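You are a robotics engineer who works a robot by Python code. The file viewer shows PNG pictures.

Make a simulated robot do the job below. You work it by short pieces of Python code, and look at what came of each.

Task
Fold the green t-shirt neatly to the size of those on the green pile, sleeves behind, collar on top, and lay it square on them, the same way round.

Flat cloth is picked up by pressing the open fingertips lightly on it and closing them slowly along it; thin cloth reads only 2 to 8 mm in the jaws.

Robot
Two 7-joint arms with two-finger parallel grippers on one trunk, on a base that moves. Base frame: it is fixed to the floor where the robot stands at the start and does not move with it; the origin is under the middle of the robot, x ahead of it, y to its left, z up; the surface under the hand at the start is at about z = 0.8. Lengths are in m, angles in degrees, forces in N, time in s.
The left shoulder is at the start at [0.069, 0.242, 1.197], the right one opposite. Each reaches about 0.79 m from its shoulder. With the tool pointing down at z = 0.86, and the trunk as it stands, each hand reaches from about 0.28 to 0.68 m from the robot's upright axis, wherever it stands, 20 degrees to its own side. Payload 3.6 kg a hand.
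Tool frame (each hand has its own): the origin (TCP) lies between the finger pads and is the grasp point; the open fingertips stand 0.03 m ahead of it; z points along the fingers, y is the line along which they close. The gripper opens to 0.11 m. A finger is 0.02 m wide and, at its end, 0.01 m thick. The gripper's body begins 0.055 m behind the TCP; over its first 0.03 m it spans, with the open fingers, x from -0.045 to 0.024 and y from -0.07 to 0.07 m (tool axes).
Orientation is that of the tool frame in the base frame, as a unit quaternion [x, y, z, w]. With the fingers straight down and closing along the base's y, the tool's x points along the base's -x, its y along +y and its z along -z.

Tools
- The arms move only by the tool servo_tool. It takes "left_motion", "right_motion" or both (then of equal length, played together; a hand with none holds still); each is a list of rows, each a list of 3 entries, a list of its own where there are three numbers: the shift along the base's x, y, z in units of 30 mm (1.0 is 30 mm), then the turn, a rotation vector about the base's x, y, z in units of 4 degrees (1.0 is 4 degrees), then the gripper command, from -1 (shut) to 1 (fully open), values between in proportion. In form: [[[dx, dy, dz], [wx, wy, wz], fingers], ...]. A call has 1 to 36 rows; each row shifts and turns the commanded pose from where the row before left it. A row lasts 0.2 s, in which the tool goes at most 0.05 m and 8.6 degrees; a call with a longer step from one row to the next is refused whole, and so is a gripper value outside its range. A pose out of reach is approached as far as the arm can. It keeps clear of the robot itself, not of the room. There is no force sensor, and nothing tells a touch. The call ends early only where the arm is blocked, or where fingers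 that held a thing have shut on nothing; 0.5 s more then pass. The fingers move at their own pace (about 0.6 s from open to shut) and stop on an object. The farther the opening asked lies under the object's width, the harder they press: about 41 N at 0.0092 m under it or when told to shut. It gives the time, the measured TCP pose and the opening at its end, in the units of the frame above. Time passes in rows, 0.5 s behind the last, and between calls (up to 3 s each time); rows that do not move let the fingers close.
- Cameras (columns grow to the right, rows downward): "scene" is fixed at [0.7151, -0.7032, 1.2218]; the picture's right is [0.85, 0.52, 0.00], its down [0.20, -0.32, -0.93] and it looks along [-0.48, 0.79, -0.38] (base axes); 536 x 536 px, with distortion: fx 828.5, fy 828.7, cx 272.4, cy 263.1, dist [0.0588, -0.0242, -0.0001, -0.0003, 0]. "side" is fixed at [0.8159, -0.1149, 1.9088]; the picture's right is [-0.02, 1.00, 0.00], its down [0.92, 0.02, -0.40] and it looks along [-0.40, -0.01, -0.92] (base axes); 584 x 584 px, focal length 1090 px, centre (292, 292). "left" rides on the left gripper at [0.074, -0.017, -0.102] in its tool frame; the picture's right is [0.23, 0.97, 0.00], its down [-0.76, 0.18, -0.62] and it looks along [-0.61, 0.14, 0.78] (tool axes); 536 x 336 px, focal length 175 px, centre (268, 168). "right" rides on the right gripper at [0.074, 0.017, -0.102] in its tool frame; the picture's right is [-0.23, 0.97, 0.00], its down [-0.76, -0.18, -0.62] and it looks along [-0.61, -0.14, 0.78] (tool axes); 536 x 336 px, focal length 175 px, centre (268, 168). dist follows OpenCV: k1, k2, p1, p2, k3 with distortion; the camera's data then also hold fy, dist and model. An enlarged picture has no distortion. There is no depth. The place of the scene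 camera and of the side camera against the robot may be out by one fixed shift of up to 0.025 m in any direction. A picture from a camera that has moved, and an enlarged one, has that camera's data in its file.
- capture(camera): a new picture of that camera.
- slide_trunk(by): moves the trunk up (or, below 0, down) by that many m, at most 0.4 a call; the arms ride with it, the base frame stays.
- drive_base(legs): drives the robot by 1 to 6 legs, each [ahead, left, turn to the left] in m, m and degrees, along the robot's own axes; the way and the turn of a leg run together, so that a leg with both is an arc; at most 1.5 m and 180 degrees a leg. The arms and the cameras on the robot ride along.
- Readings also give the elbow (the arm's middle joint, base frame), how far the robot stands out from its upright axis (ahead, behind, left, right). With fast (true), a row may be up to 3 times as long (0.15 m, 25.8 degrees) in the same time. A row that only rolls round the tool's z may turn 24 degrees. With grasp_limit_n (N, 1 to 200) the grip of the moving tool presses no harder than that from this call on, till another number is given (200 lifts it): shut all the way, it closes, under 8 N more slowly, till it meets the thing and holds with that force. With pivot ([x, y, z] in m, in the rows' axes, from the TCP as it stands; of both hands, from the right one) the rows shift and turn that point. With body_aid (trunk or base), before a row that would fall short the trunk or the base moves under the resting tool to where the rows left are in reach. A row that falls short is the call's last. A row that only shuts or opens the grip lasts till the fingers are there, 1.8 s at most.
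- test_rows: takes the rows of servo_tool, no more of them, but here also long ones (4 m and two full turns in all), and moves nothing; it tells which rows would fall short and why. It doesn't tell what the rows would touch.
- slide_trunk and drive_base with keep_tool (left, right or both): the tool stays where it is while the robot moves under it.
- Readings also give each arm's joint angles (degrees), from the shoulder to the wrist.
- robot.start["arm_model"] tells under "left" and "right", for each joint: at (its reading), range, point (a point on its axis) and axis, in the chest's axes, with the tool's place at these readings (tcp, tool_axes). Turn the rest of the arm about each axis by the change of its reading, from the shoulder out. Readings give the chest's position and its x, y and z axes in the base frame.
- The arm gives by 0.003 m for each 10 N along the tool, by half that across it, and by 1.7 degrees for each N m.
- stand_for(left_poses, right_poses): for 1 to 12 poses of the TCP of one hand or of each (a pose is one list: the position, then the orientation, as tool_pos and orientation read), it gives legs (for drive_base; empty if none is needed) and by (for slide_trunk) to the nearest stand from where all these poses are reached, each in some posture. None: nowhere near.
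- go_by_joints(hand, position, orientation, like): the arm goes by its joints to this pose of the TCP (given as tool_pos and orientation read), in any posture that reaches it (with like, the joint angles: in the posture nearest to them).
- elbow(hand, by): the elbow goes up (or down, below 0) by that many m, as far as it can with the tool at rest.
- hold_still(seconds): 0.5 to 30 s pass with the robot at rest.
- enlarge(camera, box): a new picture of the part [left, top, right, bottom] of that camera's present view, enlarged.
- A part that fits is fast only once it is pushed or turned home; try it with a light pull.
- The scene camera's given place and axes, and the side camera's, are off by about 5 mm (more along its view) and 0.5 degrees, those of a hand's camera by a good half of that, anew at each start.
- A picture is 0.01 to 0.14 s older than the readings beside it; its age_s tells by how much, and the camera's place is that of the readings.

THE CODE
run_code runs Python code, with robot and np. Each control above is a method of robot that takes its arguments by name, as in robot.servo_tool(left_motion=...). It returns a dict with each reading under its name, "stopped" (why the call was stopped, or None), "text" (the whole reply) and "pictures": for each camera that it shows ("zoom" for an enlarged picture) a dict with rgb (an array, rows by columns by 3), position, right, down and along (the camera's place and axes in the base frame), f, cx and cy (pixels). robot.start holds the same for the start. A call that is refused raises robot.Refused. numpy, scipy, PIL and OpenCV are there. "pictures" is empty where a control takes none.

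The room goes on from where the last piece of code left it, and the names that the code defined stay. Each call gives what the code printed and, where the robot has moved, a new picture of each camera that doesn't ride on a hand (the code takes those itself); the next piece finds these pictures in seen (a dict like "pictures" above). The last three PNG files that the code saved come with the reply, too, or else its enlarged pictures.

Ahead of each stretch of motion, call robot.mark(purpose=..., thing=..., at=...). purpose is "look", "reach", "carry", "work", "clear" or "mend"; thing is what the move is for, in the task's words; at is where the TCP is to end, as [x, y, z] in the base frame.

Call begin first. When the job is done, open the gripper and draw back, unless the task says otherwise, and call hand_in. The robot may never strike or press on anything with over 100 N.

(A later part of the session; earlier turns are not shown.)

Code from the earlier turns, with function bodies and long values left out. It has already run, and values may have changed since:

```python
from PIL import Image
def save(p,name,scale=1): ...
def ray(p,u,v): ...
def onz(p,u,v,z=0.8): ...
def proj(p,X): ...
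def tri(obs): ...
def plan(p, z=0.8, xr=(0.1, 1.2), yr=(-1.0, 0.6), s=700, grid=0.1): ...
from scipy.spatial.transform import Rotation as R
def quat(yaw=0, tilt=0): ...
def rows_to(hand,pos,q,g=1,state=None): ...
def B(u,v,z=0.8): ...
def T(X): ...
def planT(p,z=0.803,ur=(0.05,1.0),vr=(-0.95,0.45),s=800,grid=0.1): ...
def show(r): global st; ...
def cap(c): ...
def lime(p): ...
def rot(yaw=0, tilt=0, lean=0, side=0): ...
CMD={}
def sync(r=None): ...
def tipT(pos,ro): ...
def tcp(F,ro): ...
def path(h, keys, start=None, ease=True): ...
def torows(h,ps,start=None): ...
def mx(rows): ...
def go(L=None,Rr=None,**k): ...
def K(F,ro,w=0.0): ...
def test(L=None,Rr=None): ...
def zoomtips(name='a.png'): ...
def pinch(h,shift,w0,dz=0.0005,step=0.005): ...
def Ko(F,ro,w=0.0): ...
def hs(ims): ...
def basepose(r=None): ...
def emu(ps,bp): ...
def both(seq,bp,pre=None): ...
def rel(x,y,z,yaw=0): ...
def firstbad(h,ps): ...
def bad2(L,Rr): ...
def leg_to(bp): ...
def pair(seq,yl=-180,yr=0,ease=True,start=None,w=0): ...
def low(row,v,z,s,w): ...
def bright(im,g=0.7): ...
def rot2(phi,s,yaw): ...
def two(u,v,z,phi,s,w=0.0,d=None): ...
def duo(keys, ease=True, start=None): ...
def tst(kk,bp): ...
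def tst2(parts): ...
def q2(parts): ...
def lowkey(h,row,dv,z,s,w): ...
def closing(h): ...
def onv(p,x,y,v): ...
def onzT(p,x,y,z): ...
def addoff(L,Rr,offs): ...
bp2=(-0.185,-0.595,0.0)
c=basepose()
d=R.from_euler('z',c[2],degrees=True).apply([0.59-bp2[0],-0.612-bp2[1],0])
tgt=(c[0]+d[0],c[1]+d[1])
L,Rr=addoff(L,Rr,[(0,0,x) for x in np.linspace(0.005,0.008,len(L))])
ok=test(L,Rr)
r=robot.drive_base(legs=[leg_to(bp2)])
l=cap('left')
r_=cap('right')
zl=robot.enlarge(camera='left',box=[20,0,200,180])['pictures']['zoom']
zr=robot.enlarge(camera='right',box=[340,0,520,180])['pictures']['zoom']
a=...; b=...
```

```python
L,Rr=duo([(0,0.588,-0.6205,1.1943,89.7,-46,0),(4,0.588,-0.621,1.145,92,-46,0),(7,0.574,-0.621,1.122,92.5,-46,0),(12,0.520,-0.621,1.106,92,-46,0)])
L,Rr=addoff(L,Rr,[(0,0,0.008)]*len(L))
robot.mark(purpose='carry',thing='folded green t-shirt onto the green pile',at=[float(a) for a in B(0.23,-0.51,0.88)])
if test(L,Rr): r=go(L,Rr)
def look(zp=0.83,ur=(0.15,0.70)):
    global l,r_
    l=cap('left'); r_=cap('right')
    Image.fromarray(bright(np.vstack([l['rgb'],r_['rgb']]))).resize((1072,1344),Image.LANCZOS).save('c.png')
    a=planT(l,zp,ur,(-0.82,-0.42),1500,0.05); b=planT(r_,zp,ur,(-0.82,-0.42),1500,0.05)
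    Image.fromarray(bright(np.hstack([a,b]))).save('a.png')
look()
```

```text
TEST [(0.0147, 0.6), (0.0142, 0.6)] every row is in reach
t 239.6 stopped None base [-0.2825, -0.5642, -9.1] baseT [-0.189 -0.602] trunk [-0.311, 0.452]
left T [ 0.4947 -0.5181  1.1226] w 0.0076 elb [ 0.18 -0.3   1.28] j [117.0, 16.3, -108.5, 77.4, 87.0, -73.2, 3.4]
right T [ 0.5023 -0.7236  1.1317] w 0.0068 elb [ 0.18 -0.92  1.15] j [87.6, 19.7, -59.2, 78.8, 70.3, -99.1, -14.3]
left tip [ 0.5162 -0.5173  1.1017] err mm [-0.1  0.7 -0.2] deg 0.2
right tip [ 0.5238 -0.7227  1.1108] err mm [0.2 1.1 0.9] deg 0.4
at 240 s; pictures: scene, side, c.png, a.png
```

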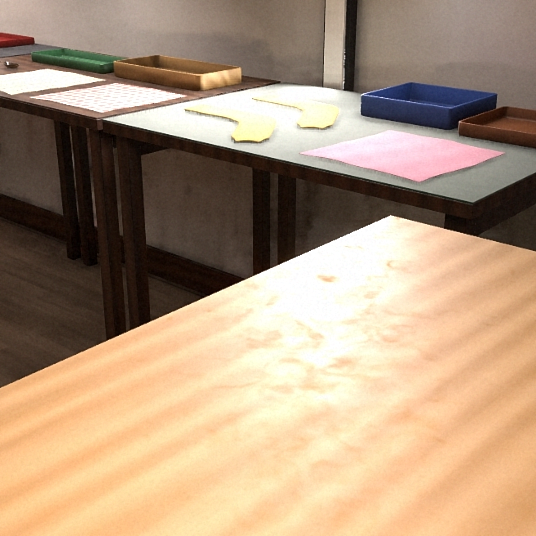

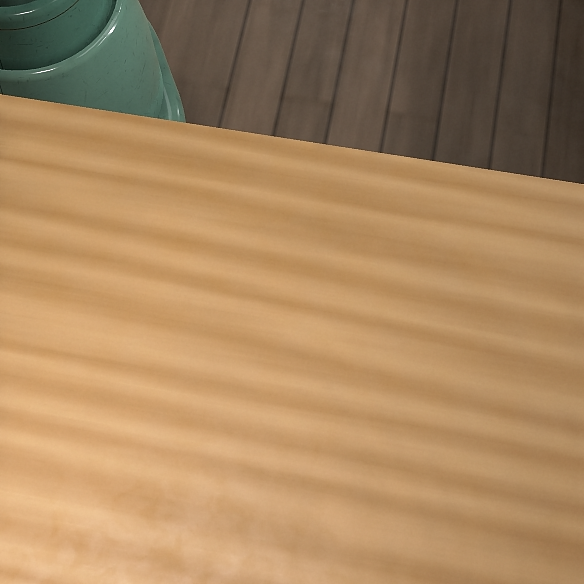

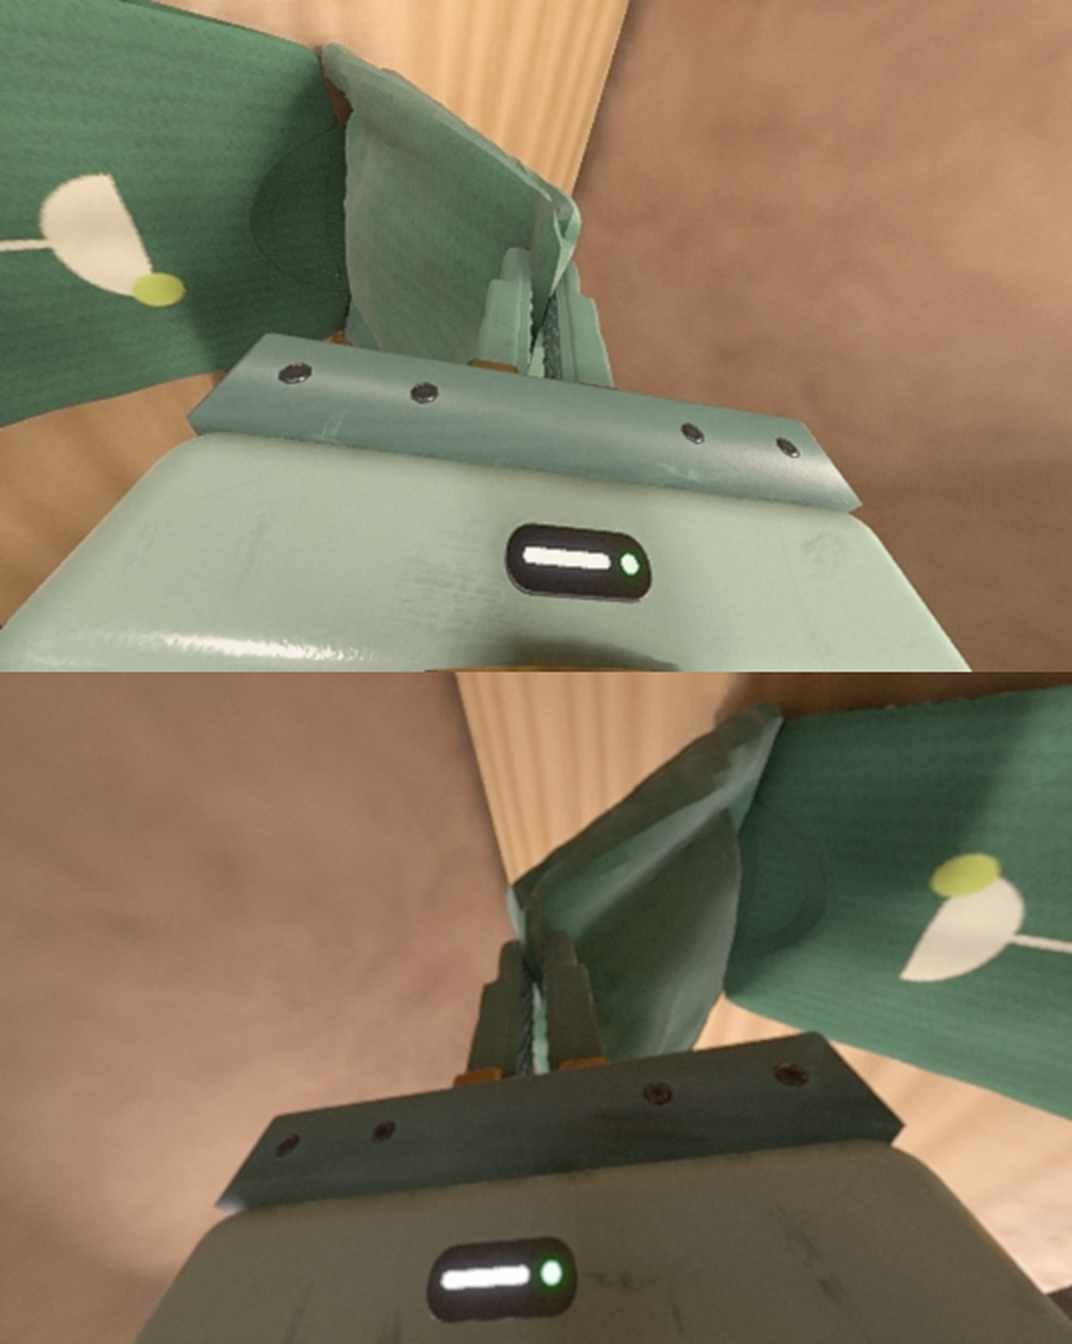

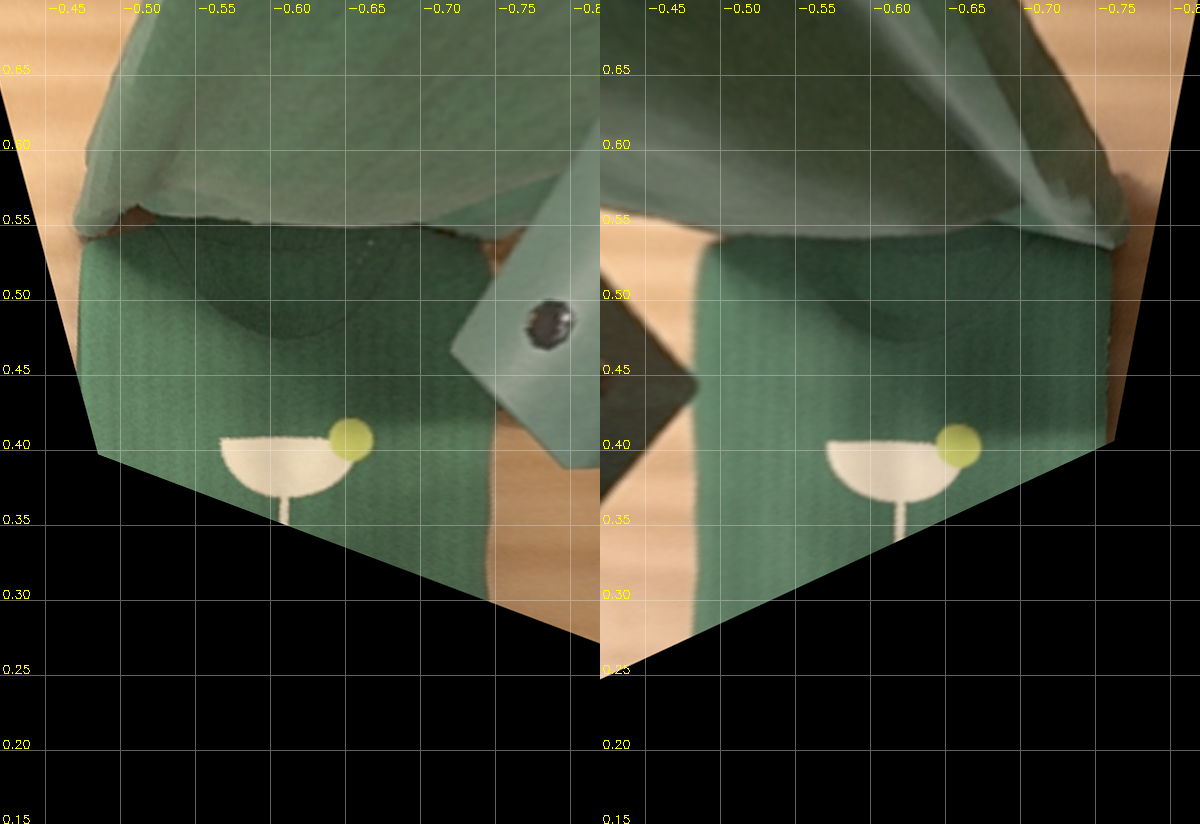

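```python
def corners(bl,br):
    global zl,zr
    zl=robot.enlarge(camera='left',box=bl)['pictures']['zoom']; zr=robot.enlarge(camera='right',box=br)['pictures']['zoom']
    Image.fromarray(bright(np.vstack([zl['rgb'],zr['rgb']]),0.6)).resize((1072,1344),Image.LANCZOS).save('b.png')
corners([125,5,245,80],[305,0,425,75])
```

```text
at 240 s; pictures: b.png
```

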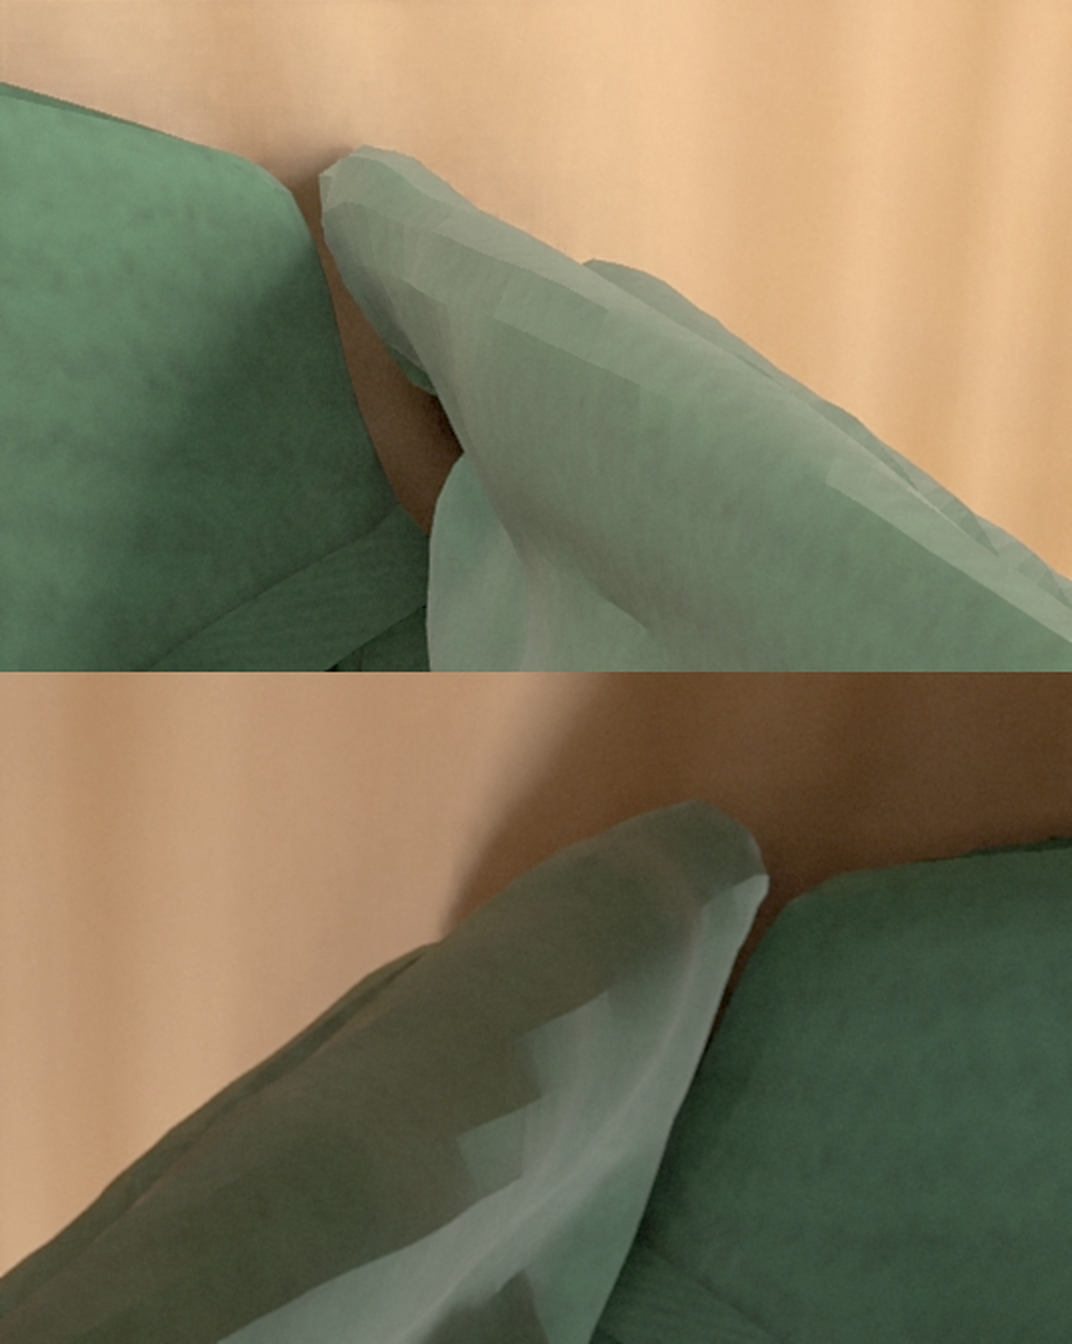

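```python
L,Rr=duo([(0,0.520,-0.621,1.106,92,-46,0),(4,0.485,-0.6205,1.108,91.5,-46,0),(9,0.435,-0.6195,1.085,90.5,-46,0)])
L,Rr=addoff(L,Rr,[(0,0,0.008)]*len(L))
if test(L,Rr): r=go(L,Rr)
look()
corners([170,10,290,85],[260,0,380,75])
```

```text
TEST [(0.0147, 0.3), (0.0156, 0.3)] every row is in reach
t 241.9 stopped None base [-0.2824, -0.5641, -9.1] baseT [-0.189 -0.602] trunk [-0.311, 0.452]
left T [ 0.4125 -0.5158  1.1023] w 0.0076 elb [ 0.16 -0.26  1.3 ] j [120.4, 23.6, -111.0, 101.5, 83.2, -79.6, 21.3]
right T [ 0.4139 -0.7217  1.1106] w 0.0068 elb [ 0.16 -0.97  1.14] j [83.7, 28.2, -62.9, 104.2, 76.4, -113.3, 7.9]
left tip [ 0.434  -0.5155  1.0814] err mm [-0.1  0.9  0.5] deg 0.2
right tip [ 0.4355 -0.7215  1.0898] err mm [-0.4  1.   0.8] deg 0.2
at 242 s; pictures: scene, side, c.png, a.png, b.png
```

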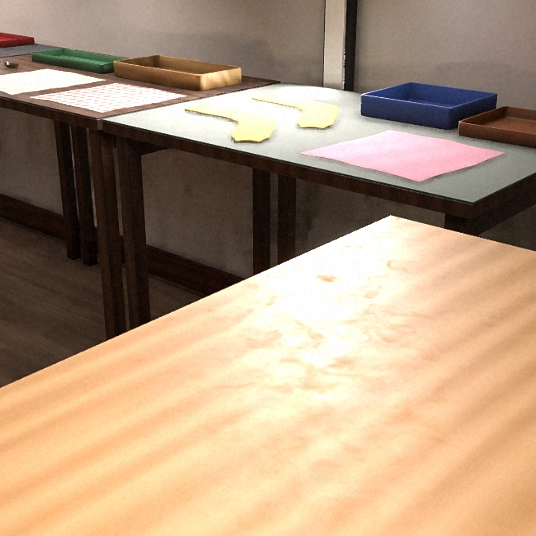

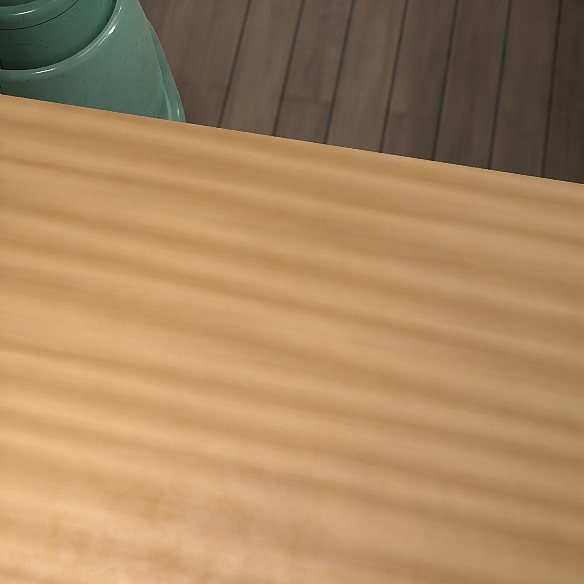

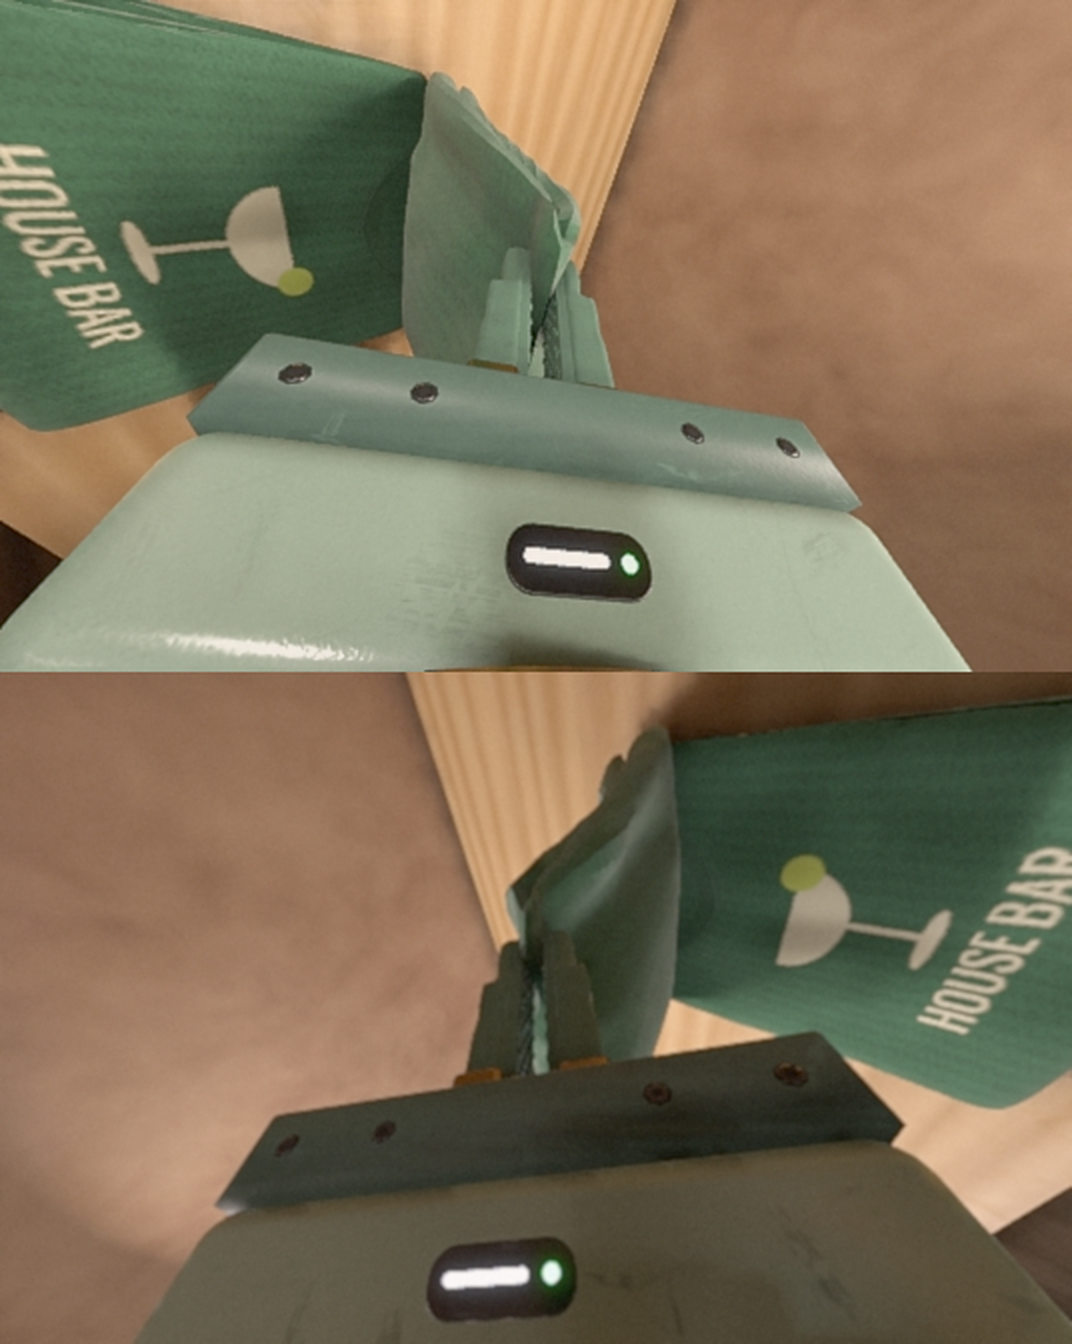

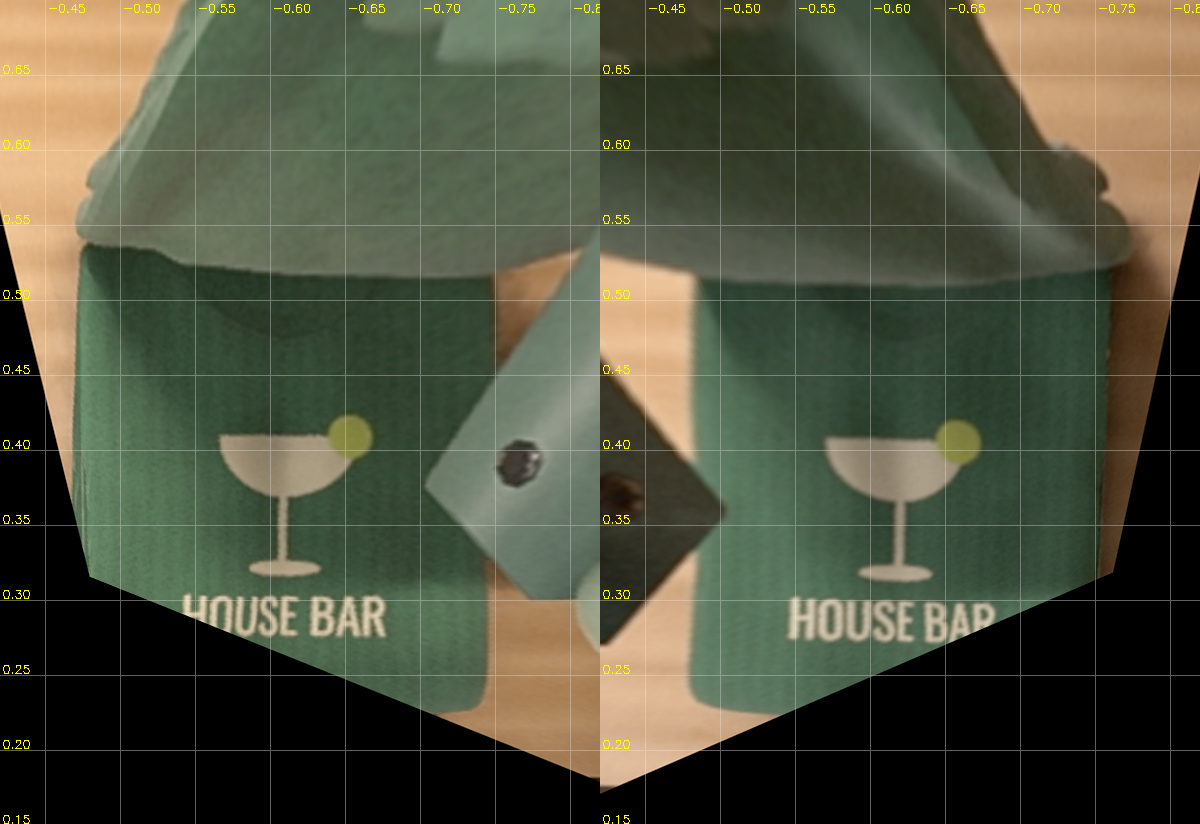

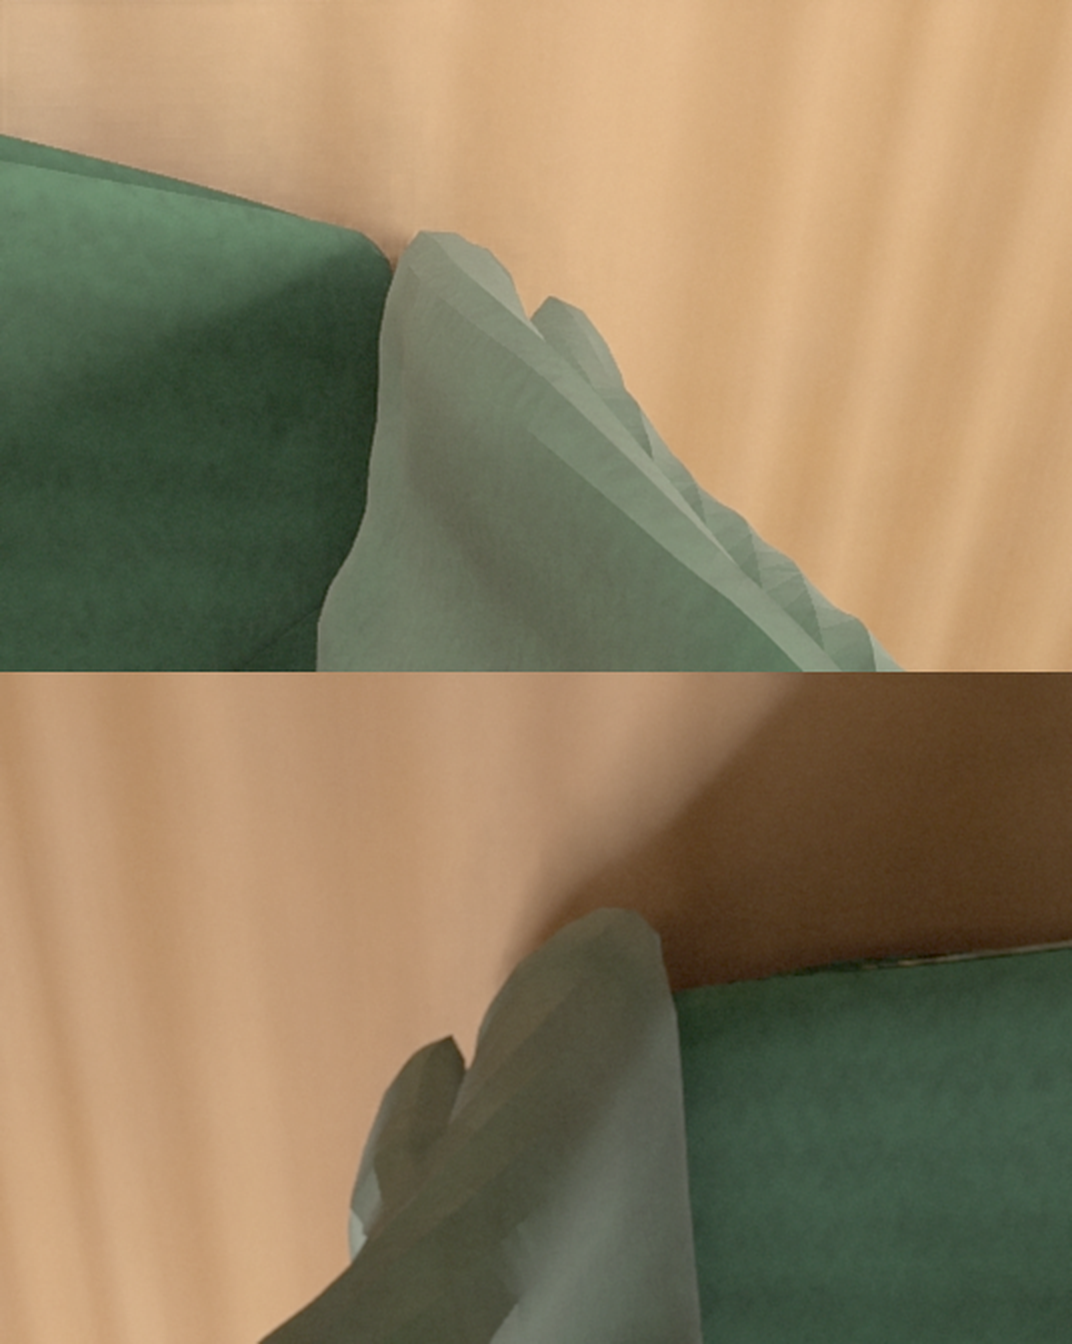

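```python
L,Rr=duo([(0,0.435,-0.6195,1.085,90.5,-46,0),(5,0.378,-0.618,1.047,90,-46,0),(11,0.318,-0.6155,0.975,89.5,-46,0)])
L,Rr=addoff(L,Rr,[(-0.004*f,0,0.008-0.003*f) for f in np.linspace(0,1,len(L))])
if test(L,Rr): r=go(L,Rr)
look()
corners([200,20,340,110],[200,10,340,100])
```

```text
TEST [(0.0218, 0.1), (0.0226, 0.1)] every row is in reach
t 244.9 stopped None base [-0.2825, -0.5641, -9.1] baseT [-0.189 -0.602] trunk [-0.311, 0.452]
left T [ 0.2984 -0.5122  0.9936] w 0.0076 elb [ 0.17 -0.25  1.26] j [113.2, 24.1, -120.4, 125.8, 68.3, -91.8, 53.0]
right T [ 0.2933 -0.7167  0.9987] w 0.0068 elb [ 0.13 -1.    1.08] j [69.7, 34.9, -74.3, 129.5, 67.2, -122.6, 32.5]
left tip [ 0.3199 -0.5122  0.9727] err mm [-0.9  0.1  0.3] deg 0.5
right tip [ 0.3147 -0.7168  0.9777] err mm [-0.3  1.6  0.4] deg 0.4
at 245 s; pictures: scene, side, c.png, a.png, b.png
```

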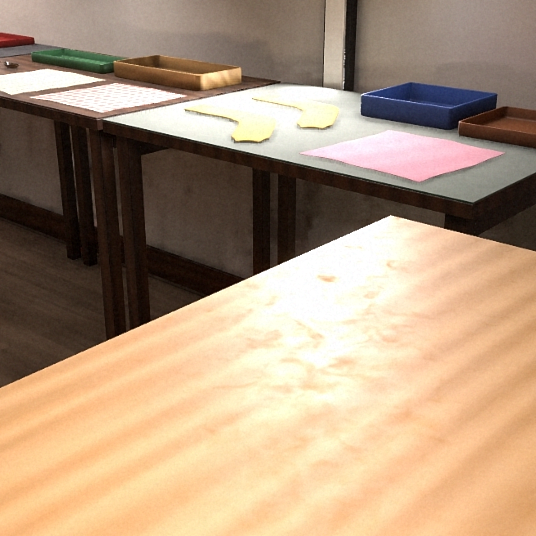

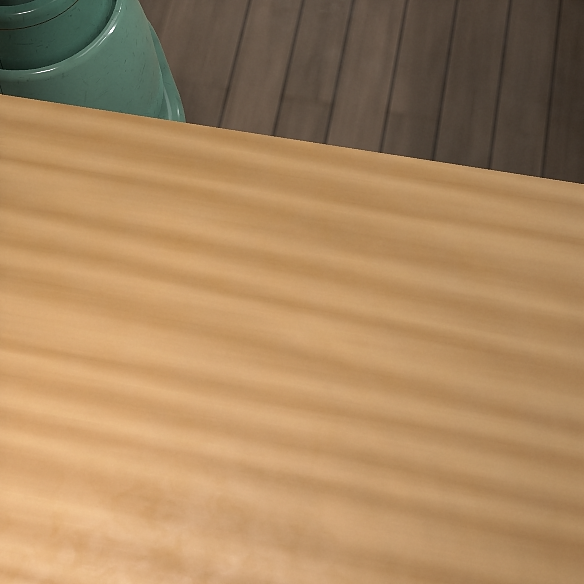

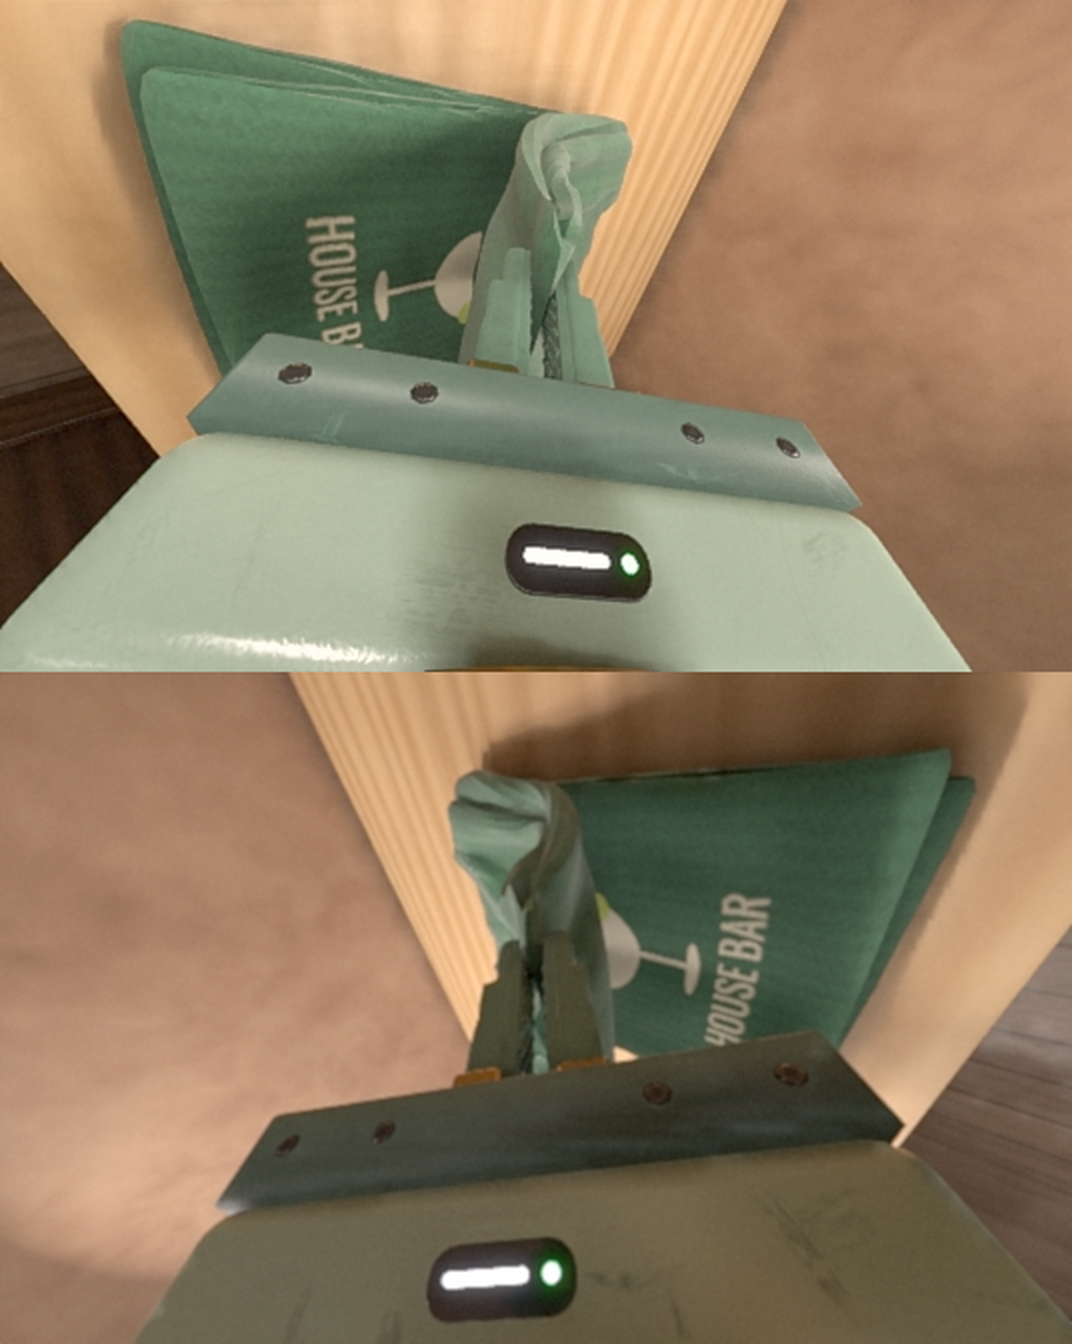

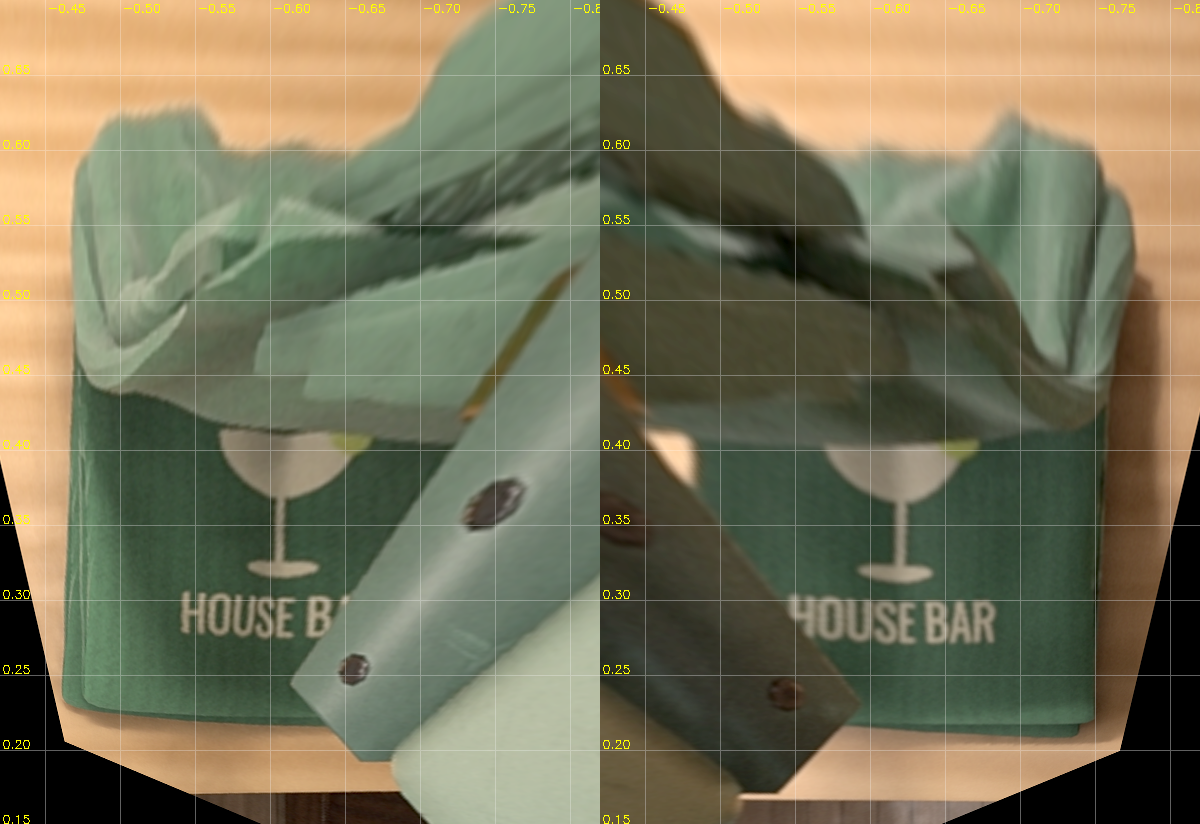

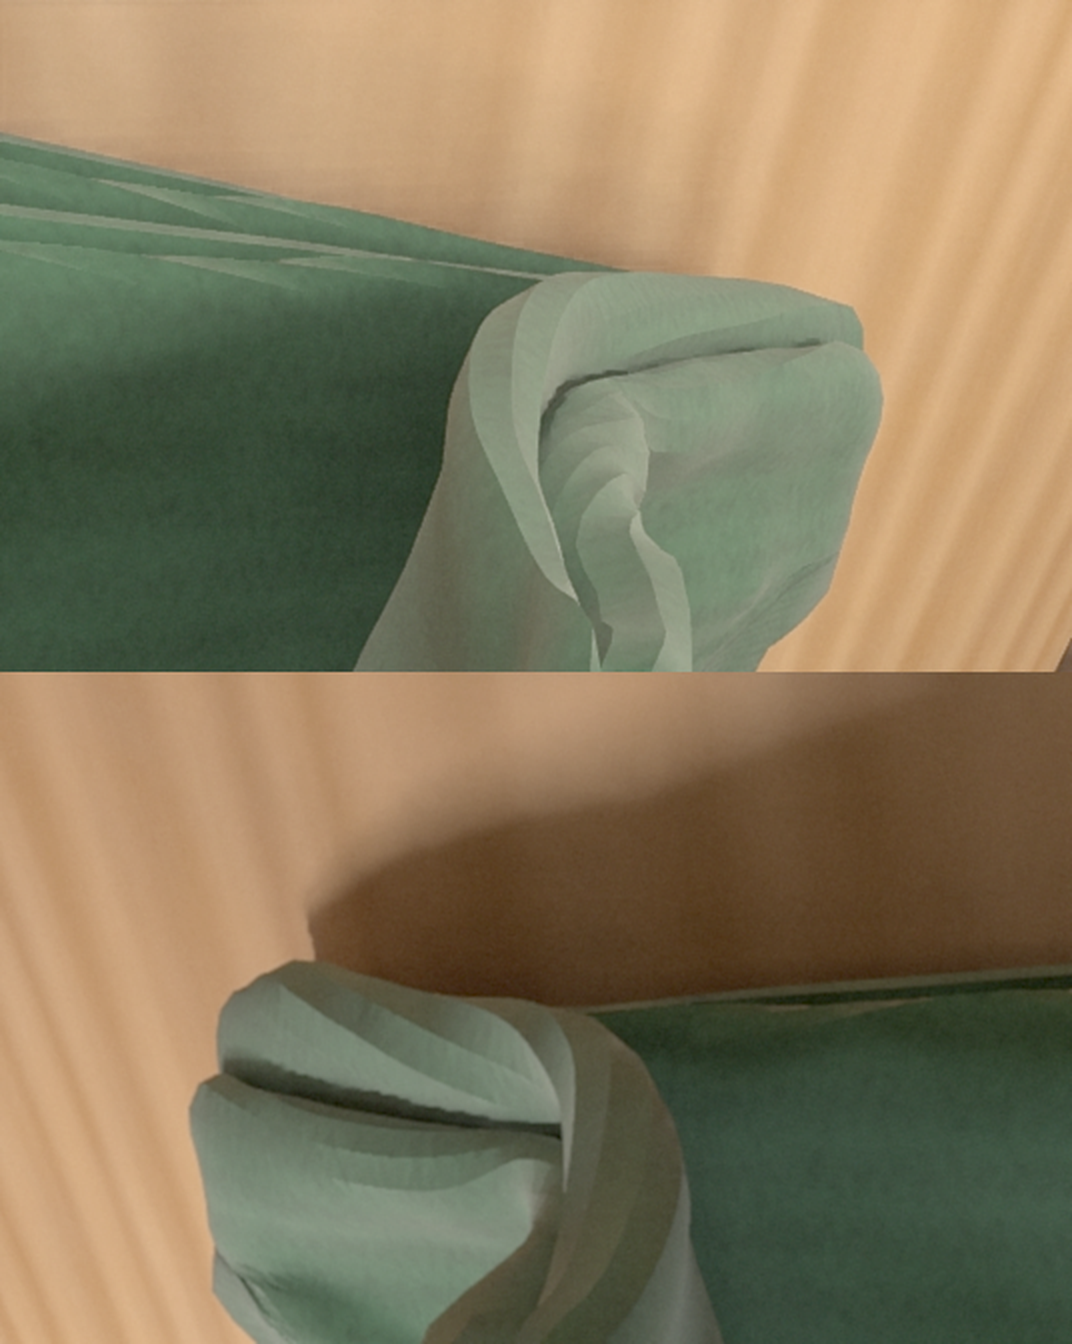

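```python
corners([270,70,330,160],[210,70,270,160])
zl1,zr1=zl,zr
print(T(l['position']).round(3),T(r_['position']).round(3))
zl2=robot.enlarge(camera='left',box=[250,45,340,150])['pictures']['zoom']; zr2=robot.enlarge(camera='right',box=[200,45,290,160])['pictures']['zoom']
a=planT(zl2,0.845,(0.42,0.66),(-0.80,-0.44),2600,0.02); b=planT(zr2,0.845,(0.42,0.66),(-0.80,-0.44),2600,0.02)
Image.fromarray(bright(np.vstack([a,b]))).save('a.png')
```

```text
[ 0.214 -0.439  1.053] [ 0.208 -0.791  1.058]
at 245 s; pictures: b.png, a.png
```

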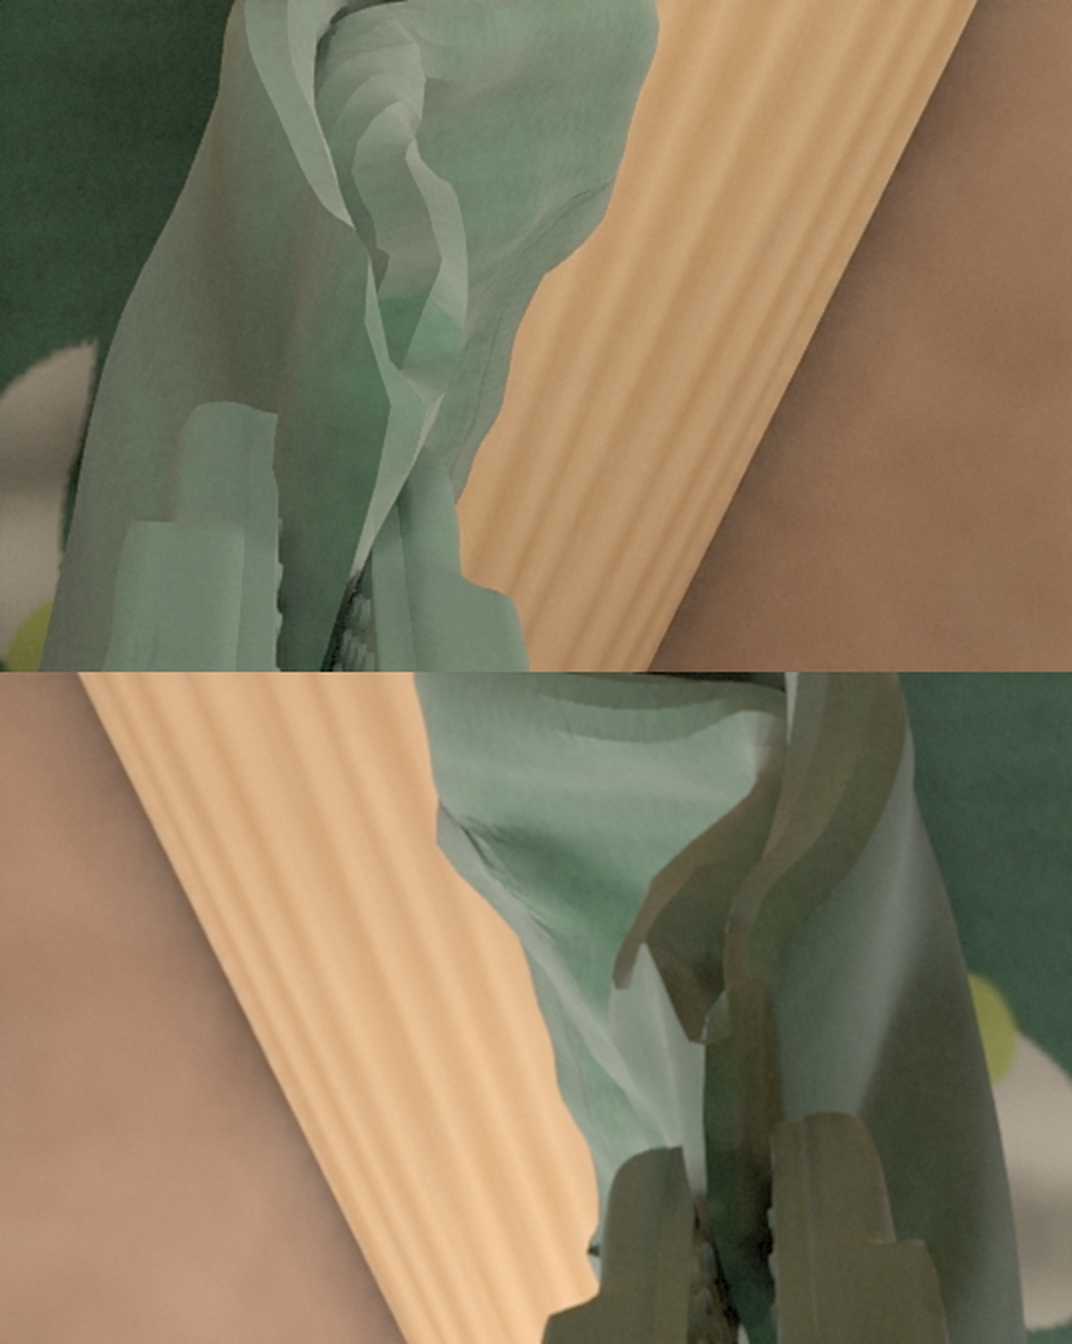

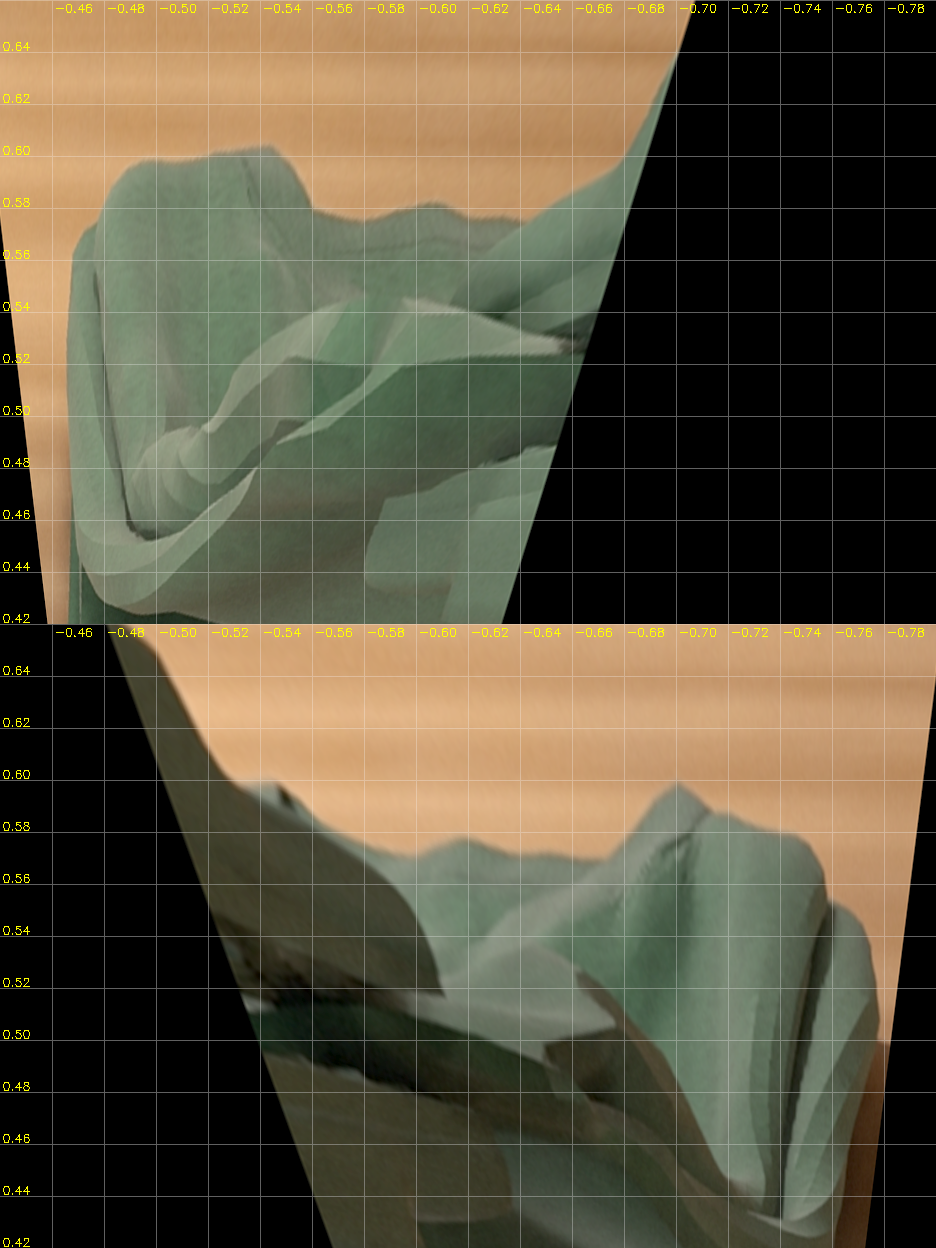

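```python
L,Rr=duo([(0,0.318,-0.6155,0.975,89.5,-46,0),(5,0.290,-0.615,0.967,89.5,-46,0)])
L,Rr=addoff(L,Rr,[(-0.004+0.002*f,0,0.005-0.002*f) for f in np.linspace(0,1,len(L))])
if test(L,Rr): r=go(L,Rr)
look()
def far(zp=0.845):
    zl2=robot.enlarge(camera='left',box=[250,45,370,170])['pictures']['zoom']; zr2=robot.enlarge(camera='right',box=[170,45,290,170])['pictures']['zoom']
    a=planT(zl2,zp,(0.42,0.66),(-0.80,-0.44),2600,0.02); b=planT(zr2,zp,(0.42,0.66),(-0.80,-0.44),2600,0.02)
    Image.fromarray(bright(np.vstack([a,b]))).save('b.png')
far()
```

```text
TEST [(0.009, 0.0), (0.0087, 0.0)] every row is in reach
t 246.8 stopped None base [-0.2824, -0.5641, -9.1] baseT [-0.189 -0.602] trunk [-0.311, 0.452]
left T [ 0.2706 -0.5117  0.9866] w 0.0076 elb [ 0.17 -0.26  1.26] j [113.8, 22.8, -122.1, 131.1, 68.9, -96.2, 60.2]
right T [ 0.2664 -0.7168  0.9902] w 0.0068 elb [ 0.12 -1.    1.06] j [68.0, 35.2, -76.0, 134.4, 68.3, -128.1, 38.6]
left tip [ 0.2921 -0.5118  0.9657] err mm [0.3 0.1 0.3] deg 0.3
right tip [ 0.2879 -0.7169  0.9692] err mm [-0.1  1.   0.9] deg 0.4
at 247 s; pictures: scene, side, c.png, a.png, b.png
```

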